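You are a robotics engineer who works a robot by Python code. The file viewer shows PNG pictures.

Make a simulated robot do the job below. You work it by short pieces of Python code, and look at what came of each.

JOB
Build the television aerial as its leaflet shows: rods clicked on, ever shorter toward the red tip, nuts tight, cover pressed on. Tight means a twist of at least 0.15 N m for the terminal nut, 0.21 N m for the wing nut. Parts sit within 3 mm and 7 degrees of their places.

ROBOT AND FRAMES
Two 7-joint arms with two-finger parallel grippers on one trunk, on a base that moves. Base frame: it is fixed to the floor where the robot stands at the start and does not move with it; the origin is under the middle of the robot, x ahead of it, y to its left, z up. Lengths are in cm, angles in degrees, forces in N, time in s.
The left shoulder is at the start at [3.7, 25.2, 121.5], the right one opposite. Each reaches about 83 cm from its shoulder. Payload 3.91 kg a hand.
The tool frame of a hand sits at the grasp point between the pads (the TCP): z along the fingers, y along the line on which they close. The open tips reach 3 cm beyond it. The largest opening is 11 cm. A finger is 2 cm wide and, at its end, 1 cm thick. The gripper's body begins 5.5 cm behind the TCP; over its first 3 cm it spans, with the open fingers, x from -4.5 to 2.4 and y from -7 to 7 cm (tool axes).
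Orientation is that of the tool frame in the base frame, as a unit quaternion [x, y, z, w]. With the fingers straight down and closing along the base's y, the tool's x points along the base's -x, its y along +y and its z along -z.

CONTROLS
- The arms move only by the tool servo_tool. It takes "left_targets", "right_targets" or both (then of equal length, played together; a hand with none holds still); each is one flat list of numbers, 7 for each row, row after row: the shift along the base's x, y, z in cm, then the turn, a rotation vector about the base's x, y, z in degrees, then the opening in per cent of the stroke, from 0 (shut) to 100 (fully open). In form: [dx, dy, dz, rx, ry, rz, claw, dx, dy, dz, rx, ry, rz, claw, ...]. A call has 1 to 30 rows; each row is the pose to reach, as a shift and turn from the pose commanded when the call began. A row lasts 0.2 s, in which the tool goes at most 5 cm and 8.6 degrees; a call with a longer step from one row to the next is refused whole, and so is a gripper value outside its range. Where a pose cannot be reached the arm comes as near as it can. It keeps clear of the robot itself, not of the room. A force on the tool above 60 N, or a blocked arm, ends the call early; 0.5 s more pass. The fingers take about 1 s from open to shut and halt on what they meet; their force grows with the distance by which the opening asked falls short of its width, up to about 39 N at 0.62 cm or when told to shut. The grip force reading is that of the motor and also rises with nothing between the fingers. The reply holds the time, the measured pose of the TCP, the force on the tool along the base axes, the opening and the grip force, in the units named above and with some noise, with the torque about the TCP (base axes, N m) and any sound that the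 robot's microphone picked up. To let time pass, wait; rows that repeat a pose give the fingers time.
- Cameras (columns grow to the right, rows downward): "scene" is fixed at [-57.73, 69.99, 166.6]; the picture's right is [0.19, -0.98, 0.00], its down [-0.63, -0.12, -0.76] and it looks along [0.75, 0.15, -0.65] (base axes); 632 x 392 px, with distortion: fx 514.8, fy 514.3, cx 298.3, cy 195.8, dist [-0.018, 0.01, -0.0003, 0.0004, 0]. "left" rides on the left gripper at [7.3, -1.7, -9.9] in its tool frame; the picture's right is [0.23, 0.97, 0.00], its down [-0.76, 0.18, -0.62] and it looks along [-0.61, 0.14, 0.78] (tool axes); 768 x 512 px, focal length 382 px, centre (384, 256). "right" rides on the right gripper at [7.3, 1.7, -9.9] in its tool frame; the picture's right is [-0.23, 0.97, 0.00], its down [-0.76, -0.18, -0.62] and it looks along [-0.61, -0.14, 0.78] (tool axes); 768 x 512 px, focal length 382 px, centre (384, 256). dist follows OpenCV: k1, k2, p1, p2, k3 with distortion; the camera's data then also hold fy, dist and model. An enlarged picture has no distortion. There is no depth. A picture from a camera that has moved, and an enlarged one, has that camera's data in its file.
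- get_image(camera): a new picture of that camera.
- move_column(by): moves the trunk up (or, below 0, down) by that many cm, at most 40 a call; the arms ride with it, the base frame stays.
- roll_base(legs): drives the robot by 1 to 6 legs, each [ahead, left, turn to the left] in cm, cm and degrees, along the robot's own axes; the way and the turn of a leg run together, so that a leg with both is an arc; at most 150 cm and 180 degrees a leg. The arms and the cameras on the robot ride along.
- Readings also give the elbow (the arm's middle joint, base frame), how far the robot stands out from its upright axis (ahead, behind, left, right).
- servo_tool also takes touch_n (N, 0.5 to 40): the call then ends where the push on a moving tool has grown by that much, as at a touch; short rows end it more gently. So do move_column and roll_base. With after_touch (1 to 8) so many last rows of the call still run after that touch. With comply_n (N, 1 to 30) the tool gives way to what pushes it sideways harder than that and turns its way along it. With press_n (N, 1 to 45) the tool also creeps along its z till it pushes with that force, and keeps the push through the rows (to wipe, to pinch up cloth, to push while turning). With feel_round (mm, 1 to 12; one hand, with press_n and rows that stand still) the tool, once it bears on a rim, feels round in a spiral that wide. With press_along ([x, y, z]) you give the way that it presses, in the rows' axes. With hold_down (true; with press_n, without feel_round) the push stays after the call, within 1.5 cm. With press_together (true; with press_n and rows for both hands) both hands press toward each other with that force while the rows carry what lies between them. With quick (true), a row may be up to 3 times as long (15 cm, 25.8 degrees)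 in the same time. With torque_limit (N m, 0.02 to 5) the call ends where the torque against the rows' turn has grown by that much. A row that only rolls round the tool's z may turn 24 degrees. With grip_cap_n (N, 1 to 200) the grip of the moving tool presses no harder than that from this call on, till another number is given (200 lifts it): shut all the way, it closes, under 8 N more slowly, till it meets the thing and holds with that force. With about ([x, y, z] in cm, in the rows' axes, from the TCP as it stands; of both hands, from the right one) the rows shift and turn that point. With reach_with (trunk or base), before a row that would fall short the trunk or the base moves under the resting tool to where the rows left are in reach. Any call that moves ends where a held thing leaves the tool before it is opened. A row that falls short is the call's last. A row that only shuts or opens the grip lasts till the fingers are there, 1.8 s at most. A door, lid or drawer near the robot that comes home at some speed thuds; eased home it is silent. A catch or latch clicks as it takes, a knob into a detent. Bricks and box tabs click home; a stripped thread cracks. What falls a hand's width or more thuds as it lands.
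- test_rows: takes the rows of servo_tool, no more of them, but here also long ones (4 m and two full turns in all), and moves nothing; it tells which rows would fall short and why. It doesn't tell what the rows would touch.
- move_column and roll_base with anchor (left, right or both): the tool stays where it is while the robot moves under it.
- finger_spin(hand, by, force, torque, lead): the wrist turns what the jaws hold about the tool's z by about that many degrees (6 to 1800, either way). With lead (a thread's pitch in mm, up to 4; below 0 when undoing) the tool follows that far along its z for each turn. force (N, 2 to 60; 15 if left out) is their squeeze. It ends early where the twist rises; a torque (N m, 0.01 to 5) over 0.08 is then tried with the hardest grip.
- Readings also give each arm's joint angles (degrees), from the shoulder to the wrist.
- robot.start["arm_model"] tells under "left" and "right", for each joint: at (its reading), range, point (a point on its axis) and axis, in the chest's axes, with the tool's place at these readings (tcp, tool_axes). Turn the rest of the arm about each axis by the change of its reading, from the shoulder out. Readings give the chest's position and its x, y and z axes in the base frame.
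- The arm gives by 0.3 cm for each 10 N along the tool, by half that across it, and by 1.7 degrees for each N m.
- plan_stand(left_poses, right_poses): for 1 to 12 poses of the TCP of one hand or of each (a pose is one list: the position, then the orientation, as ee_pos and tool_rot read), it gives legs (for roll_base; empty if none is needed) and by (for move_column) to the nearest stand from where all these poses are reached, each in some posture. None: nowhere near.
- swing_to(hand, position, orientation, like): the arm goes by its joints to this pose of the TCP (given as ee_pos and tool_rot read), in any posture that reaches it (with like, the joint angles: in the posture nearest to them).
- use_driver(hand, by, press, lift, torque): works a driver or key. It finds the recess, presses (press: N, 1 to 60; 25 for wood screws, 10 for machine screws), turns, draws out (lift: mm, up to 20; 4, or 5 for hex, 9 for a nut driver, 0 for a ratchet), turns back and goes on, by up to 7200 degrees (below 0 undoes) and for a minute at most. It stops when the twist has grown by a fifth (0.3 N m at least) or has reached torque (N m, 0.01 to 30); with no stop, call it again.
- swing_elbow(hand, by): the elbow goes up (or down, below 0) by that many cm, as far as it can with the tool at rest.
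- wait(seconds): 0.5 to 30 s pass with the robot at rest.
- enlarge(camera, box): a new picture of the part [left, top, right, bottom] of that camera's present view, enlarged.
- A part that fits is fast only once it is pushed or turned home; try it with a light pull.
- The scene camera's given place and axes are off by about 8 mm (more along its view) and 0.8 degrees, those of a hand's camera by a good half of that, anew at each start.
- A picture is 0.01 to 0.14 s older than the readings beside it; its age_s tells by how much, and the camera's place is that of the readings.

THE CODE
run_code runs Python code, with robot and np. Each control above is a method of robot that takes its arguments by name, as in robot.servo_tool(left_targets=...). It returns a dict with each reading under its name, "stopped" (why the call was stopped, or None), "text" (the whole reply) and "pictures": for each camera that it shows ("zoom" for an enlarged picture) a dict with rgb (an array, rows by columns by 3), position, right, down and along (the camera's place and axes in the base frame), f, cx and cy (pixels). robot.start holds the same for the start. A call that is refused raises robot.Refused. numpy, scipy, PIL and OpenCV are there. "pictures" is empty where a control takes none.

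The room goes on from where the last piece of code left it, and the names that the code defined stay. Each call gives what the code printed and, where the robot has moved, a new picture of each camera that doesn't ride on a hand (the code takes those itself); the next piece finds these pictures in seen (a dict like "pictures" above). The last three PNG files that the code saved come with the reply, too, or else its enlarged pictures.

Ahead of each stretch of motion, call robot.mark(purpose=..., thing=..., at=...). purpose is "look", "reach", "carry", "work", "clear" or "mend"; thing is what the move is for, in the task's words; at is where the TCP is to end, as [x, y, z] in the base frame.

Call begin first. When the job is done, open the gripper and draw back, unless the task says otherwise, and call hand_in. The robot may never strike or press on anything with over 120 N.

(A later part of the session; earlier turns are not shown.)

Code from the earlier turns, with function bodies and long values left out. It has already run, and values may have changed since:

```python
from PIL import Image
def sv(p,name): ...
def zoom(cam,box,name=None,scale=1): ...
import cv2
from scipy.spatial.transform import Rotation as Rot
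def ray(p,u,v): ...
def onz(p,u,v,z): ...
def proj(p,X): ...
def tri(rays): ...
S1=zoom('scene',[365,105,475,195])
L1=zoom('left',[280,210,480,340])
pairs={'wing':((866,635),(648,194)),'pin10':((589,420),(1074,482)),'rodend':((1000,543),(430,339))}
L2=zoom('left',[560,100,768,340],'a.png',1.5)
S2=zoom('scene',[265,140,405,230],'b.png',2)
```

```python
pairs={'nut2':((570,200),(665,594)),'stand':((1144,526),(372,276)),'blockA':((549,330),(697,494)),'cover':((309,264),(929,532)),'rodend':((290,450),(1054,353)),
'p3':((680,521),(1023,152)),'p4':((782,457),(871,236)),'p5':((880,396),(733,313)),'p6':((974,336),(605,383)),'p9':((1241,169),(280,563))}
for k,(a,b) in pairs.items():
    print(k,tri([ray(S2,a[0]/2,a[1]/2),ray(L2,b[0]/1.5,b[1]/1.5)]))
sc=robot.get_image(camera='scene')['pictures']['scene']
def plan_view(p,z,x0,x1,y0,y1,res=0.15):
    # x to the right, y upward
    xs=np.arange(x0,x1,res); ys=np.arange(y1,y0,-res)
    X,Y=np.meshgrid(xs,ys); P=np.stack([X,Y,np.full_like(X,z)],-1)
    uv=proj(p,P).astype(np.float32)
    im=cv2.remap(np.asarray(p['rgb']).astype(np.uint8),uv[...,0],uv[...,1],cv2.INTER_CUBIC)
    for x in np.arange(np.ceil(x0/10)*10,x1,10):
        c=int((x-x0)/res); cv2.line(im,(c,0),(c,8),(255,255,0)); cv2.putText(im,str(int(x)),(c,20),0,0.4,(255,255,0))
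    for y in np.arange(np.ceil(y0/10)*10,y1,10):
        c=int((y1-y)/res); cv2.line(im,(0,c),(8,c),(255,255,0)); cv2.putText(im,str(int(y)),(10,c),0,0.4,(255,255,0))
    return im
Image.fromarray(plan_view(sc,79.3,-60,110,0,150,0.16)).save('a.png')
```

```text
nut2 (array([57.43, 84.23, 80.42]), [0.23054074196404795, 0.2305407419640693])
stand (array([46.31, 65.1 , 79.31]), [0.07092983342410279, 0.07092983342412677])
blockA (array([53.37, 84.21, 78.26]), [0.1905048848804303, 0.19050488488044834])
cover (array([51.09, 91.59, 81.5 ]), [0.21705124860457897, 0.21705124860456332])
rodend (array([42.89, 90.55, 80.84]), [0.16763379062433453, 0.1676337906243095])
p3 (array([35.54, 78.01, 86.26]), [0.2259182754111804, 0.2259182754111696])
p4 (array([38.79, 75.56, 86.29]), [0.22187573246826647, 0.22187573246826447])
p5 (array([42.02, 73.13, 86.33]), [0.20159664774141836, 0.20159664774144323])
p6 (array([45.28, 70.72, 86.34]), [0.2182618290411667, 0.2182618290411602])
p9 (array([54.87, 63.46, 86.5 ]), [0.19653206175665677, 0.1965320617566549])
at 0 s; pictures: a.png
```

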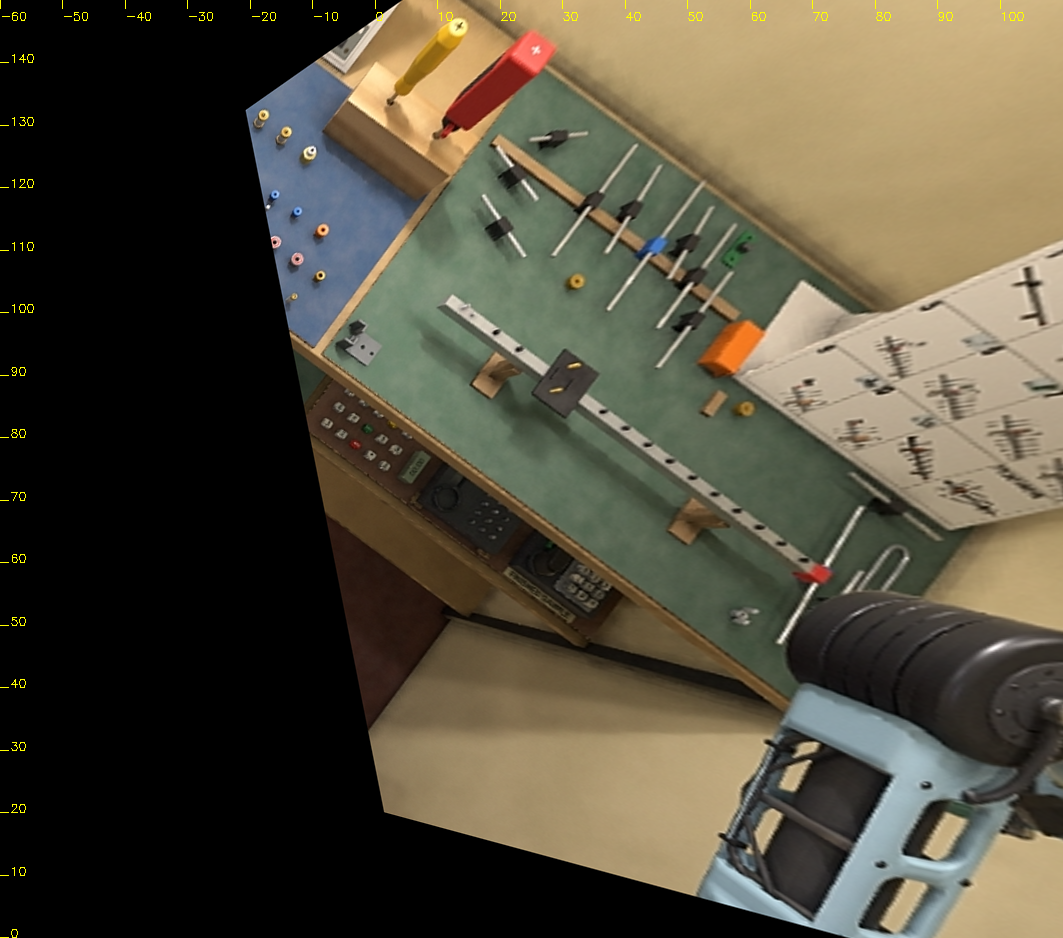

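```python
TH=np.radians(53.03)
U=np.array([np.cos(TH),np.sin(TH),0]); V=np.array([-np.sin(TH),np.cos(TH),0]); Z=np.array([0,0,1.])
RB=np.stack([U,V,Z],1)
def tob(X): return np.asarray(X,float)@RB
def fromb(b): return RB@np.asarray(b,float)
for n,(u,v,z) in {'floorwall1':(462,320,0),'floorwall2':(555,388,0),'front L':(222,372,78.7),'front R':(497,170,78.7),'back L':(97,212,78.7),'backR':(407,113,78.7)}.items():
    print(n,tob(onz(sc,u,v,z)))
Sa=zoom('scene',[115,195,215,265]); Sb=zoom('scene',[160,145,300,235]); Sc=zoom('scene',[205,205,325,295]); Sd=zoom('scene',[195,315,265,365])
rods={'A':(Sa,(281,345),(410,73)),'B':(Sa,(227,514),(712,365)),'C':(Sa,(521,642),(1078,483)),'D':(Sb,(463,696),(59,334)),'E':(Sb,(541,502),(206,272)),'blue1':(Sb,(838,536),(357,155)),
'F':(Sb,(768,316),(486,144)),'G':(Sb,(993,379),(602,90)),'H':(Sb,(1196,406),(818,127)),'I':(S1,(197,265),(514,87)),'blue2':(S1,(1000,543),(351,253))}
for k,(p,a,b) in rods.items():
    A=tob(onz(p,a[0]/2,a[1]/2,81.0));B=tob(onz(p,b[0]/2,b[1]/2,81.0)); d=B-A
    print(k,(A+B)/2,'len %.2f'%np.linalg.norm(d),'ang %.1f'%np.degrees(np.arctan2(d[1],d[0])))
for k,(p,a,z) in {'nut1':(Sb,(640,623),80.3),'nut2':(S2,(570,200),80.3),'pcbh1':(Sb,(683,59),79),'pcbh2':(Sb,(756,120),79),'wing':(S1,(866,635),80.4),'brk1':(Sd,(653,381),79.1),'brk2':(Sd,(765,300),79.1),
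 'stud':(Sc,(287,568),87),'locp':(Sc,(349,547),86.3),'b1':(Sc,(491,458),86.3),'b2':(Sc,(623,375),86.3),'t1':(Sc,(791,160),87.5),'t2':(Sc,(905,248),87.5),'p1':(Sc,(1071,94),86.3),'p2':(Sc,(1179,26),86.3),'p10':(S1,(589,420),86.3),
 'cov1':(S2,(309,264),81.6),'cov2':(S2,(391,216),81.6),'cov3':(S2,(231,108),81.6),'cov4':(S2,(150,152),81.6),'leafL':(S2,(411,226),78.7),'leafR':(S1,(474,68),78.7)}.items():
    print(k,tob(onz(p,a[0]/2,a[1]/2,z)))
print(tob(robot.start['right_elbow']),tob(robot.start['right_ee_pos']),tob(robot.start['left_elbow']),tob(robot.start['left_ee_pos']))
```

```text
floorwall1 [ 69.25 -40.68   0.  ]
floorwall2 [ 30.76 -40.56  -0.  ]
front L [69.87 63.93 78.7 ]
front R [ 69.65 -30.36  78.7 ]
back L [128.18  61.46  78.7 ]
backR [106.16 -35.64  78.7 ]
A [117.83  54.55  81.  ] len 9.06 ang -46.6
B [109.37  56.19  81.  ] len 10.39 ang -106.1
C [101.52  52.89  81.  ] len 11.74 ang -108.8
D [113.32  43.89  81.  ] len 21.68 ang 0.1
E [115.81  38.17  81.  ] len 16.05 ang 5.2
blue1 [113.31  31.93  81.  ] len 25.01 ang 0.2
F [116.93  27.85  81.  ] len 13.27 ang 5.9
G [113.4   23.96  81.  ] len 20.12 ang 0.1
H [107.69  20.08  81.  ] len 18.82 ang -0.8
I [103.22 -22.62  81.  ] len 17.42 ang -89.5
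blue2 [ 87.68 -19.77  81.  ] len 24.93 ang 6.1
nut1 [102.28  37.99  80.3 ]
nut2 [102.26   4.44  80.3 ]
pcbh1 [125.48  19.37  79.  ]
pcbh2 [121.03  19.66  79.  ]
wing [ 75.68 -14.68  80.4 ]
brk1 [74.25 58.49 79.1 ]
brk2 [74.28 56.69 79.1 ]
stud [83.63 52.39 87.  ]
locp [83.73 50.58 86.3 ]
b1 [83.75 46.27 86.3 ]
b2 [83.78 42.09 86.3 ]
t1 [85.94 34.68 87.5 ]
t2 [81.54 34.64 87.5 ]
p1 [83.87 26.61 86.3 ]
p2 [83.9  22.54 86.3 ]
p10 [ 84.12 -10.19  86.3 ]
cov1 [104.1   14.17  81.6 ]
cov2 [104.23  10.55  81.6 ]
cov3 [112.1   10.46  81.6 ]
cov4 [112.    14.02  81.6 ]
leafL [106.22   7.78  78.7 ]
leafR [107.38 -34.49  78.7 ]
[ -4.01 -32.08 148.36] [ 23.13 -28.35 115.37] [ 51.03  28.25 127.75] [ 58.36  -1.57 109.94]
at 0 s; pictures: 026_zoom.png, 027_zoom.png, 028_zoom.png
```

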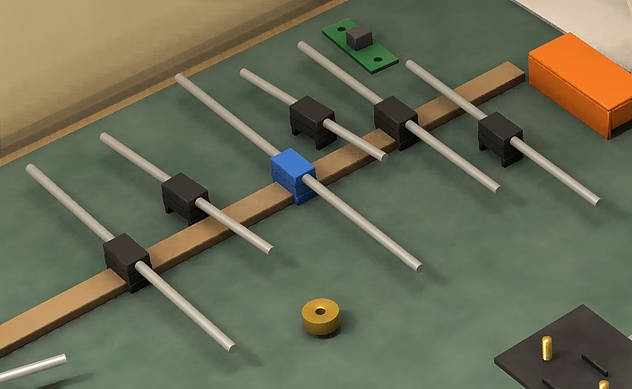

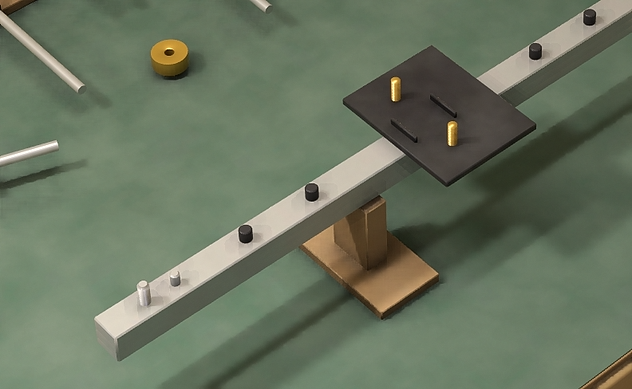

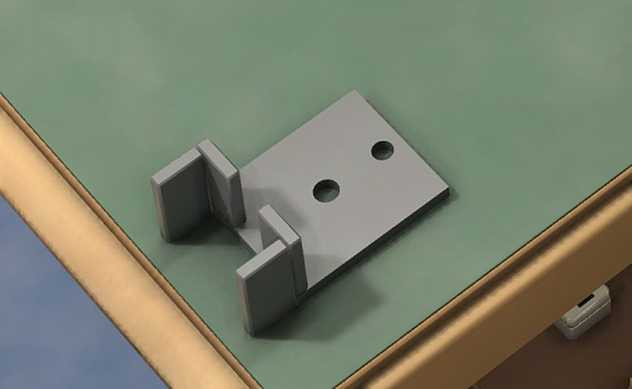

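```python
def toolR(yaw=0,pitch=0):
    # bench-frame tool orientation: fingers down, camera on the robot's side; yaw about z (deg); pitch>0: fingers lean forward
    R0=np.array([[-1,0,0],[0,1,0],[0,0,-1.]])
    return Rot.from_euler('z',yaw,degrees=True).as_matrix()@Rot.from_euler('y',-pitch,degrees=True).as_matrix()@R0
def pose(b,yaw=0,pitch=0):
    return list(fromb(b))+list(Rot.from_matrix(RB@toolR(yaw,pitch)).as_quat())
def ps(**k):
    try:
        r=robot.plan_stand(**k); print(r['text'] if isinstance(r,dict) and 'text' in r else r)
        return r
    except robot.Refused as e: print('ref',e)
r=ps(left_poses=[pose([113.3,32,83]),pose([83.7,46,89])])
r=ps(left_poses=[pose([123,19.5,83]),pose([83.7,35,89])])
r=ps(left_poses=[pose([123,19.5,83]),pose([83.7,35,89]),pose([113.3,44,83]),pose([117.8,54.5,83],-46),pose([84,-10,89])])
r=ps(left_poses=[pose([113.3,32,83]),pose([83.7,46,89]),pose([113.3,44,83]),pose([117,28,83])],right_poses=[pose([87.7,-19.8,83]),pose([103,-22.6,83],90)])
print(r)
```

```text
legs: [[15.0, 37.5, 0.0]]
by: -10.0
legs: [[15.0, 37.5, 0.0]]
by: -20.0
legs: None
by: None
legs: None
by: None
{'stopped': None, 'text': 'legs: None\nby: None', 'legs': None, 'by': None, 'pictures': {}}
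at 0 s; pictures: scene
```

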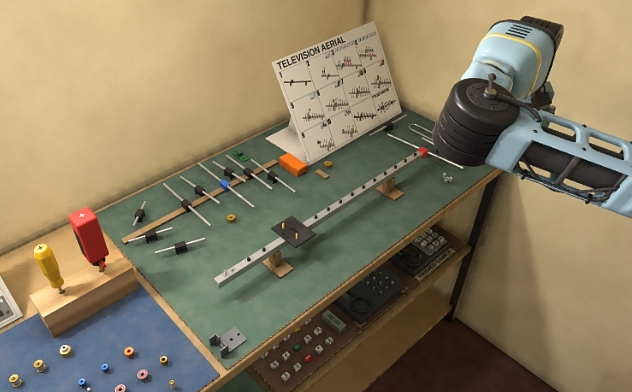

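```python
def psq(**k):
    try: return robot.plan_stand(**k)
    except robot.Refused as e: return {'text':'ref '+str(e)}
for x in [55,60,65,70,75,80,85,90,95,100]:
    r=psq(left_poses=[[x,25,83,0,1,0,0]])
    t=robot.test_rows(left_targets=[x-36.35,25-45.68,83-109.94,0,0,0,100])
    print(x,r['text'].replace('\n',' '),'|',t['text'])
```

```text
55 legs: [] by: -10.0 | left hand would fall short: row 1 (row 1: joint 1, 2 at its end (1 is at the shoulder); short by 3.8 cm and 0.0 degrees; another posture of the arm reaches the last pose; with reach_with the robot looks for a place from which the rows are in reach)
60 legs: [] by: -20.0 | left hand would fall short: row 1 (row 1: joint 1, 2 at its end (1 is at the shoulder); short by 7.3 cm and 0.0 degrees; another posture of the arm reaches the last pose; with reach_with the robot looks for a place from which the rows are in reach)
65 legs: [[7.5, 0.0, 0.0]] by: -10.0 | left hand would fall short: row 1 (row 1: joint 1, 2 at its end (1 is at the shoulder); short by 11.2 cm and 0.0 degrees; another posture of the arm reaches the last pose; with reach_with the robot looks for a place from which the rows are in reach)
70 legs: [[15.0, 7.5, 0.0]] by: -10.0 | left hand would fall short: row 1 (row 1: joint 1, 2 at its end (1 is at the shoulder); short by 15.2 cm and 0.0 degrees; the last pose is in reach with the trunk moved by -10.0 cm; with reach_with the robot looks for a place from which the rows are in reach)
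75 legs: [[15.0, 7.5, 0.0], [0.0, 0.0, -15.0]] by: -10.0 | left hand would fall short: row 1 (row 1: joint 1, 2 at its end (1 is at the shoulder); short by 19.4 cm and 0.0 degrees; no clear posture reaches the last pose from here; it does with the base 10.0 cm ahead and 0.0 to the left and the trunk moved by -15.0; with reach_with the robot looks for a place from which the rows are in reach)
80 legs: [[15.0, 7.5, 0.0], [0.0, 0.0, -30.0]] by: -10.0 | left hand would fall short: row 1 (row 1: joint 1, 2 at its end (1 is at the shoulder); short by 23.7 cm and 0.0 degrees; no clear posture reaches the last pose from here; it does with the base 20.0 cm ahead and 0.0 to the left; with reach_with the robot looks for a place from which the rows are in reach)
85 legs: [[15.0, 7.5, 0.0], [0.0, 0.0, -30.0]] by: -10.0 | left hand would fall short: row 1 (row 1: joint 1, 2 at its end (1 is at the shoulder); short by 28.2 cm and 0.0 degrees; no clear posture reaches the last pose from here; it does with the base 20.0 cm ahead and 0.0 to the left and the trunk moved by -15.0; with reach_with the robot looks for a place from which the rows are in reach)
90 legs: [[22.5, 15.0, 0.0], [0.0, 0.0, -30.0]] by: -10.0 | left hand would fall short: row 1 (row 1: joint 1, 2 at its end (1 is at the shoulder); short by 32.7 cm and 0.0 degrees; no clear posture reaches the last pose from here; it does with the base 30.0 cm ahead and 0.0 to the left; with reach_with the robot looks for a place from which the rows are in reach)
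95 legs: [[22.5, 22.5, 0.0], [0.0, 0.0, -60.0]] by: -10.0 | left hand would fall short: row 1 (row 1: joint 1, 2 at its end (1 is at the shoulder); short by 37.3 cm and 0.0 degrees; no clear posture reaches the last pose from here; it does with the base 30.0 cm ahead and 0.0 to the left and the trunk moved by -15.0; with reach_with the robot looks for a place from which the rows are in reach)
100 legs: [[30.0, 22.5, 0.0], [0.0, 0.0, -60.0]] by: 0.0 | left hand would fall short: row 1 (row 1: joint 1, 2 at its end (1 is at the shoulder); short by 42.0 cm and 0.0 degrees; no clear posture reaches the last pose from here; it does with the base 45.0 cm ahead and 0.0 to the left; with reach_with the robot looks for a place from which the rows are in reach)
at 0 s; pictures: scene
```

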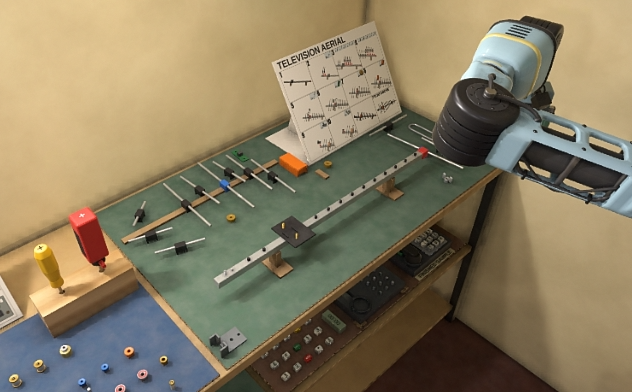

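```python
AM=robot.start['arm_model']
def rotax(a,t):
    K=np.array([[0,-a[2],a[1]],[a[2],0,-a[0]],[-a[1],a[0],0]]); return np.eye(3)+np.sin(t)*K+(1-np.cos(t))*K@K
class Arm:
    def __init__(s,h):
        m=AM[h]; s.at=np.array(m['at']); s.rng=np.array(m['range']); s.P=np.array(m['point']); s.A=np.array(m['axis']); s.A/=np.linalg.norm(s.A,axis=1)[:,None]
        s.t=np.array(m['tcp']); s.R=Rot.from_matrix(np.array(m['tool_axes']).T).as_matrix()
    def fk(s,q):
        R=np.eye(3);t=np.zeros(3);Ps=[];As=[]
        for i in range(7):
            p=R@s.P[i]+t;a=R@s.A[i];Ps.append(p);As.append(a)
            Ri=rotax(a,np.radians(q[i]-s.at[i])); R=Ri@R; t=Ri@(t-p)+p
        return R@s.t+t,R@s.R,np.array(Ps),np.array(As)
    def ik(s,p,R,q0,n=60,margin=3,centre=0.02):
        q=np.array(q0,float); mid=s.rng.mean(1); half=(s.rng[:,1]-s.rng[:,0])/2
        for it in range(n):
            t,Rt,Ps,As=s.fk(q)
            e=np.r_[(p-t)/30,Rot.from_matrix(R@Rt.T).as_rotvec()]
            J=np.vstack([np.cross(As,t-Ps).T/30,As.T])
            if np.linalg.norm(e)<2e-4 and it>8: break
            w=np.ones(7)
            for k in range(3):
                Jw=J*w; Ji=Jw.T@np.linalg.inv(Jw@Jw.T+1e-4*np.eye(6)); dq=Ji@e
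                g=-centre*((q-mid)/half)**3*10*w*(it<n*0.7); dq+= (np.eye(7)-Ji@Jw)@g; dq*=w
                qn=q+np.degrees(dq)*min(1,0.4/max(np.abs(dq).max(),1e-9))
                hit=((qn<s.rng[:,0]+margin)&(dq<0)&(q<s.rng[:,0]+margin+.01))|((qn>s.rng[:,1]-margin)&(dq>0)&(q>s.rng[:,1]-margin-.01))
                if not (hit&(w>0)).any(): break
                w[hit]=0
            q=np.clip(qn,s.rng[:,0]+margin,s.rng[:,1]-margin)
        t,Rt,Ps,As=s.fk(q)
        return q,np.linalg.norm(p-t),np.degrees(Rot.from_matrix(R@Rt.T).magnitude()),Ps
LA=Arm('left');RA=Arm('right')
t,R,Ps,As=LA.fk(LA.at); print(np.linalg.norm(Ps[3]-Ps[1]),np.linalg.norm(Ps[5]-Ps[3]),np.linalg.norm(t-Ps[5]))
t,R,Ps,As=LA.fk([0,0,0,2,0,0,0]); print(Ps,t,R)
for z in [83,93,103]:
  for x in np.arange(62,78,1.5):
    t=robot.test_rows(left_targets=[x-36.35,30-45.68,z-109.94,0,0,0,100])
    print(z,x,t['text'].split('degrees;')[-1].split('; with reach')[0])
```

```text
33.418478421376406 30.86528956611294 18.99656811110891
[[  2.    18.2    0.  ]
 [  2.    25.2    0.  ]
 [  2.    25.2   -9.98]
 [  5.    25.21 -33.28]
 [  2.35  25.21 -43.22]
 [  3.07  25.21 -64.09]
 [  3.27  25.21 -69.59]] [  3.74  25.22 -83.07] [[-1.   -0.    0.03]
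 [-0.    1.    0.  ]
 [-0.03  0.   -1.  ]]
83 62.0  another posture of the arm reaches the last pose
83 63.5  another posture of the arm reaches the last pose
83 65.0  the last pose is in reach with the trunk moved by -10.0 cm
83 66.5  the last pose is in reach with the trunk moved by -15.0 cm
83 68.0  the last pose is in reach with the trunk moved by -5.0 cm
83 69.5  the last pose is in reach with the trunk moved by -10.0 cm
83 71.0  the last pose is in reach with the trunk moved by -15.0 cm
83 72.5  the last pose is in reach with the trunk moved by -20.0 cm
83 74.0  the last pose is in reach with the trunk moved by -30.0 cm
83 75.5  no clear posture reaches the last pose from here; it does with the base 10.0 cm ahead and 0.0 to the left and the trunk moved by -15.0
83 77.0  no clear posture reaches the last pose from here; it does with the base 10.0 cm ahead and 0.0 to the left and the trunk moved by -15.0
93 62.0  another posture of the arm reaches the last pose
93 63.5  another posture of the arm reaches the last pose
93 65.0  another posture of the arm reaches the last pose
93 66.5  another posture of the arm reaches the last pose
93 68.0  the last pose is in reach with the trunk moved by -5.0 cm
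93 69.5  the last pose is in reach with the trunk moved by -5.0 cm
93 71.0  the last pose is in reach with the trunk moved by -10.0 cm
93 72.5  no clear posture reaches the last pose from here; it does with the base 10.0 cm ahead and 0.0 to the left
93 74.0  no clear posture reaches the last pose from here; it does with the base 10.0 cm ahead and 0.0 to the left and the trunk moved by -15.0
93 75.5  no clear posture reaches the last pose from here; it does with the base 10.0 cm ahead and 0.0 to the left and the trunk moved by -15.0
93 77.0  no clear posture reaches the last pose from here; it does with the base 10.0 cm ahead and 0.0 to the left and the trunk moved by -15.0
103 62.0 every row is in reach
103 63.5  another posture of the arm reaches the last pose
103 65.0  another posture of the arm reaches the last pose
103 66.5  another posture of the arm reaches the last pose
103 68.0  the last pose is in reach with the trunk moved by -5.0 cm
103 69.5  the last pose is in reach with the trunk moved by -5.0 cm
103 71.0  no clear posture reaches the last pose from here; it does with the base 10.0 cm ahead and 0.0 to the left; it does with the tool turned by [0.0, -30.0, 0.0] degrees about the base axes
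103 72.5  no clear posture reaches the last pose from here; it does with the base 10.0 cm ahead and 0.0 to the left; it does with the tool turned by [0.0, -30.0, 0.0] degrees about the base axes
103 74.0  no clear posture reaches the last pose from here; it does with the base 10.0 cm ahead and 0.0 to the left and the trunk moved by -15.0
103 75.5  no clear posture reaches the last pose from here; it does with the base 20.0 cm ahead and 0.0 to the left
103 77.0  no clear posture reaches the last pose from here; it does with the base 20.0 cm ahead and 0.0 to the left
at 0 s; pictures: scene
```

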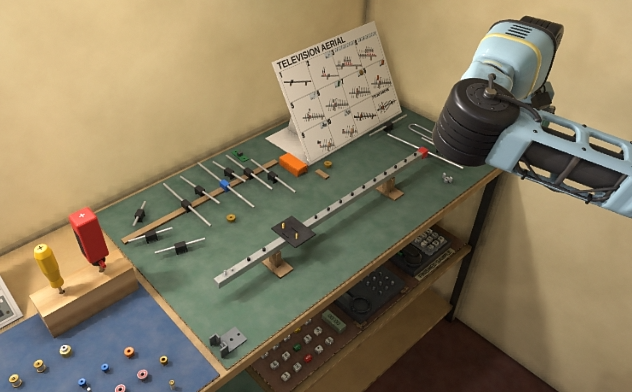

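```python
def chest_guess(ub,vb,hd,d):
    # hd: heading relative to the bench's forward axis
    Rz=Rot.from_euler('z',hd,degrees=True).as_matrix()
    return np.array([ub,vb,0])+Rz@np.array([1.86+0.3*d,0,121.98-d]), Rz@Rot.from_euler('y',17.2+0.5*d,degrees=True).as_matrix()
TG={'blue1':(113.3,32,82.7,0),'blue2':(87.7,-19.8,82.7,6),'D':(113.3,44,82.7,0),'G':(113.4,24,82.7,0),'I':(103.2,-22.6,82.7,-90),'E':(115.8,38.2,82.7,5),'J':(87,-24,82.7,10),'F':(117,28,82.7,6),
'C':(101.5,53,82.7,71),'B':(109.4,56.2,82.7,74),'A':(117.8,54.5,82.7,-46),'dip':(88,-28,82,10),'pcb':(123.2,19.5,82,-4),'brk':(74.3,58.5,82,90),'wing':(75.7,-14.7,82,0),
'b1':(83.7,46,89,0),'t':(83.7,34.6,90,0),'p1':(83.9,26.6,89,0),'p1h':(83.9,26.6,96,0),'p4':(84,14,89,0),'p4h':(84,14,96,0),'p7':(84,2,89,0),'p10':(84,-10,89,0),'stud':(83.7,52.4,89,90)}
rng=np.random.default_rng(0)
seeds=[LA.at,np.array([60,40,0,60,90,-60,0.]),np.array([80,20,-60,60,-30,60,0.]),np.array([80,30,0,70,0,-80,0.])]
def feas(ch,T,arm=LA):
    c,Rc=ch; p=Rc.T@(np.array(T[:3])-c); R=Rc.T@toolR(T[3])
    best=None
    for s0 in seeds[:2]:
        q,e,a,Ps=arm.ik(p,R,s0,n=40)
        if best is None or e+a<best[1]+best[2]: best=(q,e,a,c+Rc@Ps[3])
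        if e+a<0.3: break
    return best
import time;t0=time.time()
for hd in [-53,-35,-20]:
  for vb in [5,15]:
    for d in [5,12]:
        ch=chest_guess(40,vb,hd,d)
        bad={k:round(feas(ch,T)[1],1) for k,T in TG.items()}
        print(hd,vb,d,'sh',ch[0]+ch[1]@LA.P[1],{k:float(v) for k,v in bad.items() if v>0.2})
print(time.time()-t0)
```

```text
-53 5 5 sh [ 63.28  15.98 116.31] {'A': 4.1, 'p1': 1.8, 'p1h': 2.8, 'p4': 3.5, 'p4h': 4.5, 'p7': 0.6}
-53 5 12 sh [ 64.52  14.34 109.19] {'A': 3.7, 'p1': 3.0, 'p1h': 2.5, 'p4': 5.4, 'p4h': 5.0, 'p7': 2.9}
-53 15 5 sh [ 63.28  25.98 116.31] {'I': 1.2, 't': 2.8, 'p1': 3.6, 'p1h': 4.6, 'p4': 1.3, 'p4h': 2.2}
-53 15 12 sh [ 64.52  24.34 109.19] {'t': 3.8, 'p1': 5.4, 'p1h': 5.0, 'p4': 3.6, 'p4h': 3.2}
-35 5 5 sh [ 58.75  22.64 116.31] {'I': 0.9, 'A': 5.8, 'pcb': 2.2, 'p1h': 1.2, 'p4h': 0.3}
-35 5 12 sh [ 60.43  21.46 109.19] {'A': 1.8, 't': 0.3, 'p1': 2.2, 'p1h': 1.7, 'p4': 1.7, 'p4h': 1.3}
-35 15 5 sh [ 58.75  32.64 116.31] {'I': 8.3, 'J': 0.5, 'A': 0.7, 'dip': 4.5, 'pcb': 3.4, 't': 0.8, 'p1h': 0.9}
-35 15 12 sh [ 60.43  31.46 109.19] {'I': 5.9, 'dip': 8.3, 't': 2.6, 'p1': 2.2, 'p1h': 1.8}
-20 5 5 sh [ 53.55  26.89 116.31] {'I': 9.5, 'E': 0.9, 'F': 3.4, 'B': 1.7, 'A': 6.5, 'dip': 5.3, 'pcb': 8.3}
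-20 5 12 sh [ 55.48  26.18 109.19] {'I': 6.2, 'A': 5.9, 'dip': 2.1, 'pcb': 4.4}
-20 15 5 sh [ 53.55  36.89 116.31] {'blue2': 7.6, 'I': 20.3, 'J': 12.4, 'F': 1.5, 'A': 4.3, 'dip': 15.4, 'pcb': 9.7}
-20 15 12 sh [ 55.48  36.18 109.19] {'blue2': 4.6, 'I': 17.5, 'J': 13.3, 'A': 1.0, 'dip': 16.6, 'pcb': 6.1}
12.084683656692505
at 0 s; pictures: none, as the robot has not moved
```

```python
def sols(ch,T,arm=RA,pitch=0):
    # all solutions over a sweep of joint 3/1 seeds, wrist branch j6<0
    c,Rc=ch; p=Rc.T@(np.array(T[:3])-c); R=Rc.T@toolR(T[3],pitch); out=[]
    for s0 in ([10,70,-10,100,-90,-90,0],[60,50,-50,80,-80,-80,0],[130,60,-120,90,-130,-70,0]):
        q,e,a,Ps=arm.ik(p,R,np.array(s0,float),n=50)
        out.append((q,e+a,c+Rc@Ps[3]))
    return out
TG2=dict(TG); TG2.update({'C':(101.5,53,82.7,71),'B':(109.4,56.2,82.7,74),'H':(107.7,20,82.7,0)})
for (ub,vb,hd,d) in [(39.6,35.4,30,8)]:
    ch=chest_guess(ub,vb,hd,d); print('sh',ch[0]+ch[1]@RA.P[1])
    for k,T in TG2.items():
        print(k,' | '.join('%s %.1f'%(np.round(q).astype(int),e) for q,e,el in sols(ch,T)))
```

```text
sh [ 57.5   16.64 113.26]
blue1 [  77   -1   35   57  -30 -105    1] 0.0 | [  73    6   19   57  -12 -108    9] 0.0 | [  88   28 -144    5 -161  -66  -17] 50.3
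blue2 [ -24   45   66   92   60 -101  -15] 0.0 | [ -23   45   66   92   60 -101  -15] 0.0 | [ -23  128  -66   92 -135  -35  -89] 0.0
D [ 88  -4  32  32 -31 -94  18] 0.0 | [ 86   0  16  32 -15 -95  22] 0.0 | [  90   18 -144    5 -161  -62  -10] 52.0
G [  73    4   38   64  -28 -108   -8] 0.0 | [  68   13   22   64   -9 -111    3] 0.0 | [ 111   36 -144    5 -161 -112  -16] 82.8
I [ -62  126  -53   46 -126  -64   30] 0.0 | [ -55  122  -46   46 -140  -60   34] 0.0 | [ -55  122  -46   46 -140  -60   34] 0.0
E [ 88   2  32  32 -29 -94   7] 0.0 | [ 86   6  16  32 -12 -96  12] 0.0 | [  90   23 -144    5 -161  -62  -19] 50.4
J [ -21   46   70   84   57 -102  -27] 0.0 | [-28  48  69  84  62 -98 -25] 0.0 | [ -23  123  -69   84 -137  -40  -93] 0.0
F [  82    8   34   44  -26 -100   -5] 0.0 | [  79   14   16   44   -7 -102    2] 0.0 | [  88   32 -144    5 -161  -65  -27] 47.9
C [  72    0  -19   61   15 -109  -23] 0.0 | [  72    2  -23   61   19 -109  -21] 0.0 | [ 101    9 -144    5 -161 -112  -43] 73.7
B [ 98  -7   4   6  -5 -83 -37] 2.5 | [ 88  -4 -17  28  13 -94 -33] 3.8 | [ 103   11 -144    5 -161 -112  -46] 77.7
A [100  -3  35   5 -29 -83  77] 14.1 | [100  -3  25   5 -20 -83  77] 12.8 | [ 110   22 -144   55 -161  -14   29] 52.3
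dip [-23  51  68  72  59 -96 -33] 0.0 | [-27  52  68  72  63 -94 -32] 0.0 | [ -26  117  -68   72 -141  -46  -89] 0.0
pcb [ 86  21  32  28 -19 -93   1] 5.5 | [ 83  25  13  30   0 -95   5] 4.8 | [  95   44 -144    5 -161 -112   -7] 72.0
brk [  37  -20  -31   96  -10 -112  -30] 11.7 | [  37  -20  -31   96  -10 -112  -30] 11.7 | [ 110    7 -109   98  -94   71 -148] 0.0
wing [ -37   26   71  118   63 -100   -4] 0.0 | [ -37   26   71  118   63 -100   -4] 0.0 | [  12  127  -86  118 -145  -11  -92] 0.0
b1 [  31  -20  -10  116  -23 -112   29] 23.4 | [  31  -20  -10  116  -23 -112   29] 23.4 | [ 115   35 -104  115  -92   78  -71] 0.0
t [  20  -20    0  134  -27 -112   11] 26.3 | [  20  -20    0  134  -27 -112   11] 26.3 | [ 112   57 -100  131  -95   83  -75] 0.0
p1 [  17  -20   13  140  -25 -112   -1] 25.4 | [  17  -20   13  140  -25 -112   -1] 25.4 | [107  73 -97 138 -99  84 -85] 0.0
p1h [ 103  -20   79  134  -92 -112  -84] 23.8 | [ 103  -20   79  134  -92 -112  -84] 23.8 | [118  74 -94 139 -86  90 -85] 0.0
p4 [  85  -20   80  141  -74 -112  -86] 6.5 | [  84  -20   79  138  -74 -112  -83] 6.1 | [ 167  -20 -144  141 -161   -8   52] 44.9
p4h [  94  -20   71  141  -89 -112  -88] 4.1 | [  94  -20   71  140  -89 -112  -87] 4.1 | [ 167  -20 -144  141 -161   -9   52] 46.7
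p7 [ 104   -4   97  134  -80  -89 -100] 0.0 | [ 105   -4   97  134  -80  -89 -100] 0.0 | [ 167   52 -144   95 -161 -112   69] 127.7
p10 [ 103   18   97  119  -81  -90 -107] 0.0 | [ 104   19   97  119  -81  -89 -108] 0.0 | [ 167   83 -144   69 -161 -112   45] 143.3
stud [  41  -20  -14  102  -17 -112  -49] 21.0 | [  41  -20  -14  102  -17 -112  -49] 21.0 | [ 115   24 -104  103  -89   77 -162] 0.0
H [  71   -5   52   84  -43 -111  -25] 0.0 | [  70   -5   51   84  -42 -111  -25] 0.0 | [ 110   39 -144    5 -161 -112  -20] 82.5
at 0 s; pictures: none, as the robot has not moved
```

```python
def follow(ch,q,T0,T1,arm=RA,n=12):
    c,Rc=ch; worst=0
    T0=np.array(T0,float);T1=np.array(T1,float)
    for s in np.linspace(0,1,n+1)[1:]:
        T=T0+(T1-T0)*s
        q,e,a,Ps=arm.ik(Rc.T@(T[:3]-c),Rc.T@toolR(T[3]),q,n=14,centre=0.01); worst=max(worst,e+a)
    return q,e+a,worst,c+Rc@Ps[3]
def trial(ub,vb,hd,d,seq,q0=None):
    ch=chest_guess(ub,vb,hd,d); print('sh',ch[0]+ch[1]@RA.P[1])
    q=RA.at.copy() if q0 is None else q0; t,R,_,_=RA.fk(q); T0=np.r_[ch[0]+ch[1]@t,hd]
    for k in seq:
        T=np.array(TG2[k],float)
        q,e,w,el=follow(ch,q,T0,T); T0=T
        print('%6s'%k,np.round(q).astype(int),'%.1f %.1f'%(e,w),np.round(el))
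    return q
TG2.update({'b2':(83.7,42,89,0),'p2':(84,22.5,89,0),'p3':(84,18.4,89,0),'p5':(84,10,89,0),'p6':(84,6,89,0),'p8':(84,-2,89,0),'p9':(84,-6,89,0),'nut1':(102,38,82,0),'nut2':(102,4,82,0),'cov':(108,12,83,0)})
q=trial(39.6,35.4,30,8,['blue1','b1','blue2','b2','D','p1','G','p2','H','p3','I','p4','E','p5','J','p6','F','p7','C','p8'])
```

```text
sh [ 57.5   16.64 113.26]
 blue1 [ 100   42  -91   57  -93   78 -134] 0.0 0.0 [ 90.  12. 108.]
    b1 [107  36 -94 115 -96  85 -71] 0.0 0.0 [ 91.  16. 111.]
 blue2 [  84  111 -106  102  -84   49 -169] 15.0 15.0 [ 66. -15. 117.]
    b2 [  95   43  -81  121 -101   95  -73] 0.0 10.1 [ 90.  12. 106.]
     D [ 101   19  -91   32  -91   79 -137] 0.0 0.0 [ 89.  26. 107.]
    p1 [  93   73  -82  138 -100   88  -85] 0.0 0.0 [ 83.  -4. 110.]
     G [  95   52  -84   64  -96   80 -139] 0.0 0.0 [ 89.   6. 107.]
    p2 [  82   82  -71  140 -100   86  -92] 0.0 0.0 [ 80.  -8. 110.]
     H [  88   65  -77   84  -99   81 -132] 0.0 0.0 [ 85.  -1. 107.]
    p3 [ 71  91 -62 141 -99  81 -99] 0.1 0.1 [ 76. -11. 113.]
     I [  42   90  -50   46  -68   69 -108] 0.0 0.0 [ 76. -11. 112.]
    p4 [  31  111  -34  141  -95   59 -106] 0.0 0.0 [ 74. -10. 124.]
     E [ 100   25  -87   32  -94   80 -148] 0.0 0.0 [ 90.  22. 107.]
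    p5 [  68  110  -67  140  -96   67 -116] 0.0 0.0 [ 69. -14. 120.]
     J [  83  108 -111  104  -86   43 -169] 24.2 24.2 [ 68. -15. 116.]
    p6 [  55  119  -63  137  -91   55 -125] 0.0 26.0 [ 67. -13. 126.]
     F [  97   40  -82   44  -97   81 -152] 0.0 0.0 [ 90.  14. 107.]
    p7 [  60  123  -71  134  -89   54 -135] 0.0 0.0 [ 64. -13. 126.]
     C [ 114   28 -115   65  -82   70 -169] 27.1 27.1 [ 91.  21. 114.]
    p8 [  65  126  -78  129  -86   54 -145] 0.0 0.0 [ 62. -14. 126.]
at 0 s; pictures: none, as the robot has not moved
```

```python
ST={'r':robot.start}
def upd(r):
    if 'right_ee_pos' in r: ST['r']=r
    return r
def cur():
    r=ST['r']; return tob(r['right_ee_pos']), RB.T@Rot.from_quat(r['right_tool_rot']).as_matrix()
def yaw_of(R): return np.degrees(np.arctan2(-R[1,0],-R[0,0]))
def show(r=None):
    r=r or ST['r']; p=tob(r['right_ee_pos']); R=RB.T@Rot.from_quat(r['right_tool_rot']).as_matrix()
    b=r['robot x, y, heading']
    print('t %.1f'%r['time_s'],'tcp',p,'yaw %.2f'%yaw_of(R),'zax',np.round(R[:,2],4).tolist(),'F',tob(r['right_ft_force']),'M',tob(r['right_moment']),'w',r['right_width'],'g',r['right_grip_force'],'stop',r['stopped'])
    print('   q',np.round(r['right_joint angles']).astype(int),'elb',tob(r['right_elbow']).round(0),'base',tob([b[0],b[1],0])[:2],'hd %.1f'%(b[2]-53.03))
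    extra=[l for l in r['text'].split('\n') if not l.startswith(('time_s','left_','right_ee','right_tool','right_ft','right_mom','right_wid','right_grip','right_joint','right_elbow','trunk','robot x','stands','chest'))]
    if extra: print('   ',extra)
def mark(purpose,thing,b): robot.mark(purpose=purpose,thing=thing,at=[float(x) for x in fromb(b)])
def leg_to(ub,vb,hd):
    b=ST['r']['robot x, y, heading']; g=fromb([ub,vb,0]); h=np.radians(b[2])
    d=np.array([[np.cos(h),np.sin(h)],[-np.sin(h),np.cos(h)]])@(g[:2]-b[:2]); th=np.radians(hd+53.03-b[2])
    if abs(th)>1e-3: d=np.linalg.solve(np.array([[np.sin(th),-(1-np.cos(th))],[1-np.cos(th),np.sin(th)]])/th,d)
    return [float(d[0]),float(d[1]),float(np.degrees(th))]
L=leg_to(12,37.3,25); print(L)
mark('reach','blue rod',[72,66,115])
r=upd(robot.roll_base(legs=[L])); show(); print(r['text'])
S3=zoom('scene',[390,105,500,185],'a.png',2)
sv(robot.get_image(camera='left')['pictures']['left'],'b.png')
```

```text
[2.8668146492280786, 42.30892582707592, 78.03]
t 4.4 tcp [ 44.93  54.06 115.22] yaw 24.63 zax [0.0005, 0.0019, -1.0] F [ 0.2 -0.1  0.2] M [0.04 0.01 0.01] w 11.01 g 0.1 stop None
   q [ 164    0 -128  104  -30   58 -115] elb [ 43.  27. 148.] base [12.52 37.35] hd 24.5
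    ['cut short: leg 1']
time_s: 4.4
left_ee_pos: [-59.32, 77.7, 109.94]
left_tool_rot: [-0.626, 0.779, -0.001, 0.0]
left_ft_force: [0.2, 0.6, 0.7]
left_moment: [0.0, 0.03, -0.01]
left_width: 11.01
left_grip_force: 0.0
left_joint angles: [4.6, 100.3, 19.2, 115.5, 101.8, -91.3, 28.5]
left_elbow: [-77.15, 52.6, 127.51]
right_ee_pos: [-16.17, 68.41, 115.22]
right_tool_rot: [-0.627, 0.779, 0.001, 0.0]
right_ft_force: [0.2, 0.1, 0.2]
right_moment: [0.02, 0.04, 0.01]
right_width: 11.01
right_grip_force: 0.1
right_joint angles: [164.2, -0.4, -127.9, 104.0, -30.3, 57.8, -115.4]
right_elbow: [4.48, 50.34, 148.32]
trunk travel left (down, up): [-47.0, 4.5]
robot x, y, heading: [-22.31, 32.46, 77.5]
stands out: [41.6, 28.0, 64.9, 32.0]
chest position: [-22.15, 34.1, 122.03]
chest axes: [[0.2039, 0.9329, -0.2967], [-0.9769, 0.2138, 0.0006], [0.064, 0.2897, 0.955]]
cut short: leg 1
at 4 s; pictures: scene, a.png, b.png
```

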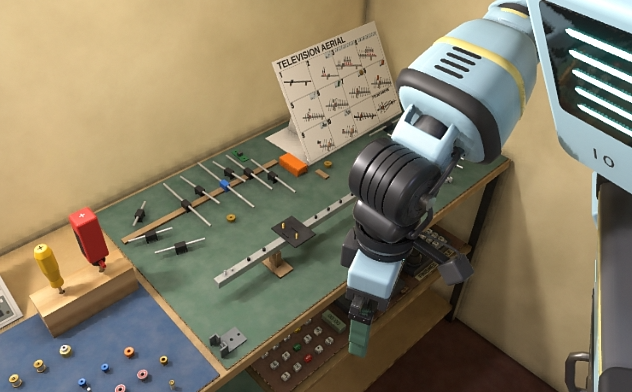

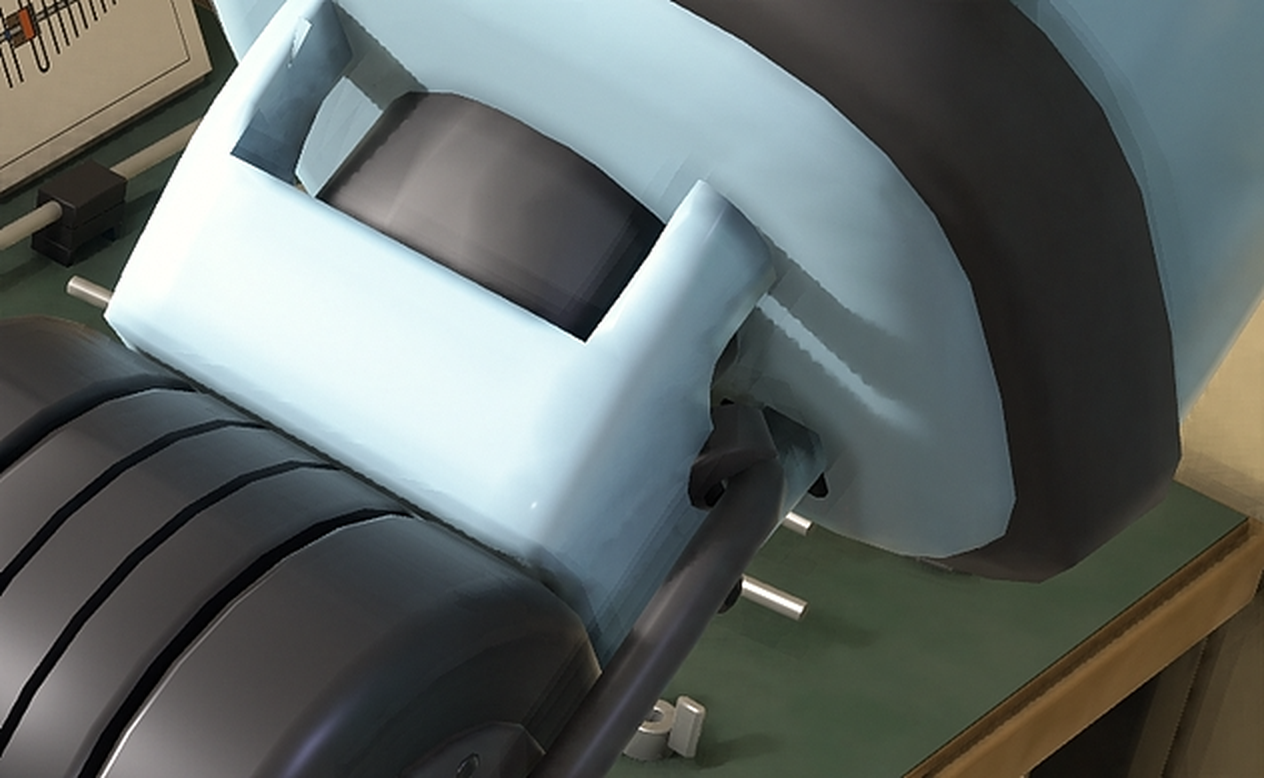

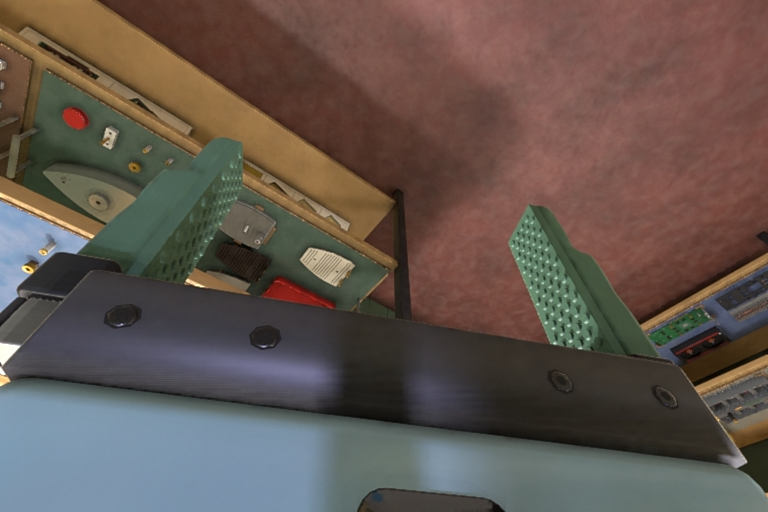

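```python
pl=robot.get_image(camera='left')['pictures']['left']
print(tob(onz(pl,398,192,0)),tob(onz(pl,762,238,0)),tob(onz(pl,50,232,78.7)),tob(onz(pl,0,195,78.7)), tob(ST['r']['left_ee_pos']))
print(psq(right_poses=[pose([113.3,32,83]),pose([83.7,46,89]),pose([117,28,83])])['text'])
sv(robot.get_image(camera='right')['pictures']['right'],'b.png')
print(leg_to(39.2,50,24.5))
```

```text
[ 69.81 134.29   0.  ] [ -0.74 258.67   0.  ] [69.75 72.56 78.7 ] [67.29 66.74 78.7 ] [ 26.4   94.12 109.94]
legs: [[22.5, -15.0, 0.0], [0.0, 0.0, 30.0]]
by: -20.0
[29.528024494124253, 0.46482429894467236, 0.030000000000001133]
at 4 s; pictures: scene, b.png
```

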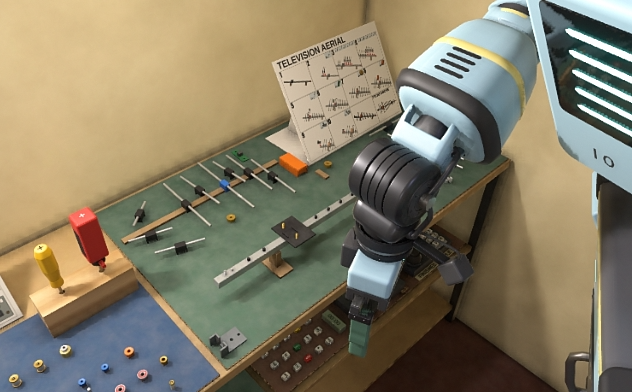

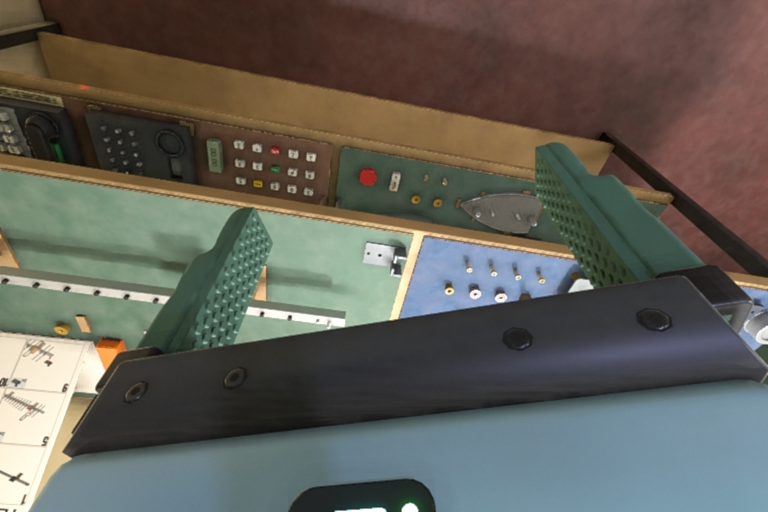

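```python
CAL=[]  # hand-camera pictures with the tool pose beside them
def snap(name=None,rot=True):
    r=robot.get_image(camera='right'); p=r['pictures']['right']
    if name: sv(p,name)
    return p
mark('reach','blue rod',[72,66,105])
r=upd(robot.roll_base(legs=[[29.3,0.3,0]])); show()
if not r['stopped']:
    r=upd(robot.move_column(by=-9)); show(); print(r['text'])
P0=snap('b.png')
```

```text
t 6.8 tcp [ 71.4   66.56 115.15] yaw 24.47 zax [0.0, 0.0, -1.0] F [ 0.8 -0.4  1.2] M [-0.03  0.    0.  ] w 11.01 g 0.0 stop None
   q [ 164    0 -128  104  -30   58 -115] elb [ 69.  39. 148.] base [38.58 50.12] hd 24.6
t 8.4 tcp [ 71.38  66.32 106.23] yaw 24.38 zax [0.0059, 0.0068, -1.0] F [-0.2  0.1  0.5] M [ 0.06 -0.01 -0.04] w 11.01 g 0.1 stop None
   q [139  12 -87 109 -69  90 -82] elb [ 85.  39. 124.] base [38.6  50.12] hd 24.6
time_s: 8.4
left_ee_pos: [-53.37, 106.4, 100.92]
left_tool_rot: [-0.626, 0.779, 0.0, -0.001]
left_ft_force: [-0.7, -1.3, 0.8]
left_moment: [-0.01, 0.02, -0.01]
left_width: 11.01
left_grip_force: 0.2
left_joint angles: [36.5, 86.4, 9.5, 120.8, 96.0, -107.0, 31.6]
left_elbow: [-71.66, 83.26, 111.13]
right_ee_pos: [-10.06, 96.91, 106.23]
right_tool_rot: [-0.625, 0.78, 0.004, 0.002]
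right_ft_force: [-0.2, -0.1, 0.5]
right_moment: [0.04, 0.04, -0.04]
right_width: 11.01
right_grip_force: 0.1
right_joint angles: [139.2, 12.4, -86.6, 109.1, -68.6, 90.5, -82.4]
right_elbow: [20.19, 91.36, 123.9]
trunk travel left (down, up): [-38.0, 13.5]
robot x, y, heading: [-16.83, 60.98, 77.6]
stands out: [44.8, 29.7, 65.3, 35.0]
chest position: [-15.47, 65.91, 112.79]
chest axes: [[0.1894, 0.8598, -0.4743], [-0.9766, 0.2152, 0.0002], [0.1023, 0.4631, 0.8804]]
at 8 s; pictures: scene, b.png
```

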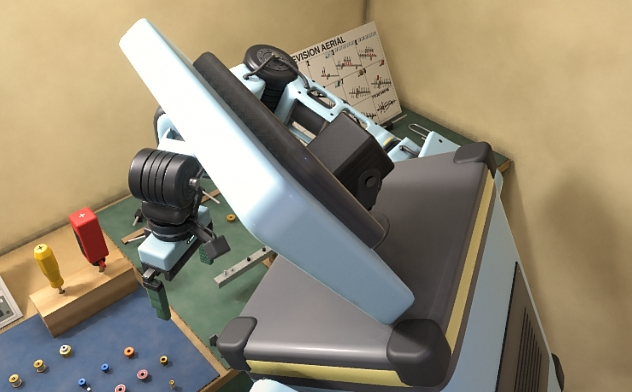

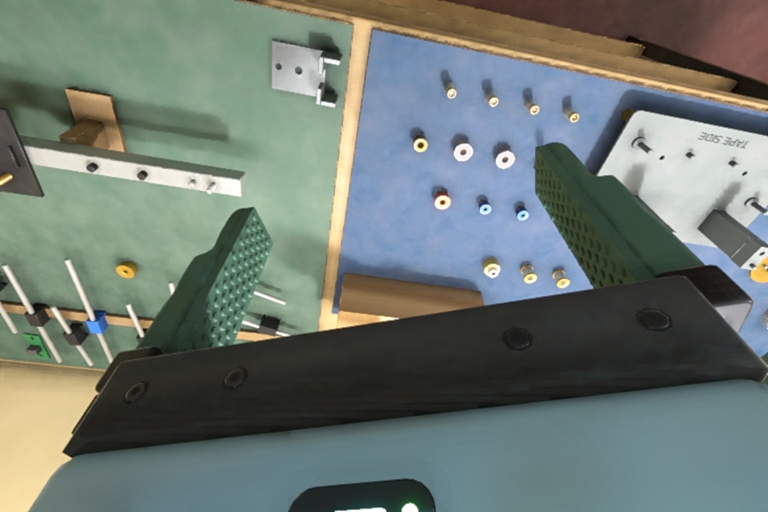

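```python
print([ (robot.get_image(camera='right')['pictures']['right']['position']).tolist() for i in range(4)])
r=robot.get_image(camera='right'); print(r.keys()); print(repr(r['pictures']['right']['along'].tolist()))
VIEWS={}
def tiles(name,boxes):
    ps_=[robot.enlarge(camera='right',box=[int(x) for x in b])['pictures']['zoom'] for b in boxes]
    VIEWS.setdefault(name,[]).extend(ps_); return ps_
T=tiles('v0',[[0,90,180,210],[120,120,300,240],[220,20,400,140],[0,240,180,360]])
sv(T[1],'a.png')
S3=zoom('scene',[400,110,490,170],'b.png',2)
def chest():
    r=ST['r']; return tob(r['chest position']), RB.T@np.array(r['chest axes']).T
ch=chest(); print(ch, ch[0]+ch[1]@RA.fk(ST['r']['right_joint angles'])[0], cur()[0])
def trial2(ch,seq,q0,T0):
    q=np.array(q0,float)
    for k in seq:
        T=np.array(TG2[k] if isinstance(k,str) else k,float)
        q,e,w,el=follow(ch,q,T0,T); T0=T
        print('%6s'%(k,),np.round(q).astype(int),'%.1f %.1f'%(e,w),np.round(el))
    return q
q1,e,a,Ps=RA.ik(ch[1].T@(np.array([87,37,106])-ch[0]),ch[1].T@toolR(0),[130,50,-90,100,100,-90,90]); print(q1,e,a,ch[0]+ch[1]@Ps[3])
q=trial2(ch,['blue1','b1','blue2','b2','D','p1','G','p2','H','p3','E','p5','J','p6','F','p7','C','p8','B','p9'],q1,(87,37,106,0))
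```

```text
[[-13.48, 90.11, 116.11], [-13.48, 90.11, 116.11], [-13.48, 90.11, 116.11], [-13.48, 90.11, 116.11]]
dict_keys(['stopped', 'text', 'taken', 'pictures'])
[0.2701, 0.5673, -0.778]
(array([ 43.36,  52.  , 112.79]), array([[ 0.8 , -0.42,  0.43],
       [ 0.37,  0.91,  0.2 ],
       [-0.47,  0.  ,  0.88]])) [ 71.5   66.44 106.27] [ 71.38  66.32 106.23]
[ 128.04   69.02  -75.24  124.97  107.11 -107.25   83.56] 0.001079056865656005 0.0025849768544073176 [ 80.9    8.42 115.06]
 blue1 [ 98  49 -70  58  77 -86  32] 0.0 0.0 [ 86.  18. 104.]
    b1 [101  55 -78 129  81 -95  98] 0.0 0.0 [ 85.  15. 106.]
 blue2 [ 83 103 -97  53 124 -63 -40] 0.0 0.0 [ 66.  -2. 114.]
    b2 [  83   60  -58  133   78 -102   92] 0.0 0.0 [ 82.  12. 102.]
     D [101  34 -72  51  74 -87  39] 0.0 0.0 [ 88.  27. 104.]
    p1 [ 78  95 -60 137  85 -81  68] 0.0 0.0 [ 70.  -0. 113.]
     G [ 92  55 -61  57  74 -88  23] 0.0 0.0 [ 84.  15. 104.]
    p2 [ 65 105 -53 136  88 -71  60] 0.0 0.0 [ 67.  -1. 118.]
     H [ 78  67 -50  76  75 -88  28] 0.0 0.0 [ 79.   8. 104.]
    p3 [ 60 114 -54 133  92 -62  50] 0.0 0.0 [ 64.  -1. 123.]
     E [ 99  35 -64  43  68 -88  24] 0.0 0.0 [ 88.  26. 104.]
    p5 [ 69 121 -69 125  97 -59  31] 0.0 0.0 [ 60.  -1. 124.]
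     J [  88   95 -110   32  136  -69  -58] 0.0 0.0 [ 69.  -1. 111.]
    p6 [ 74 122 -74 120  99 -60  23] 0.0 0.0 [ 58.  -2. 123.]
     F [ 97  42 -58  38  67 -88  11] 0.0 0.0 [ 87.  22. 104.]
    p7 [ 71 124 -76 114 105 -56  13] 0.0 0.0 [ 58.  -1. 124.]
     C [ 97  35 -73  81  72 -91  -3] 0.0 0.0 [ 87.  26. 102.]
    p8 [ 75 124 -80 107 107 -58   5] 0.0 0.0 [ 57.  -2. 123.]
     B [102  20 -71  48  70 -89 -24] 0.0 0.0 [ 87.  35. 103.]
    p9 [ 77 123 -82  99 109 -60  -3] 0.0 0.0 [ 57.  -2. 123.]
at 8 s; pictures: a.png, b.png
```

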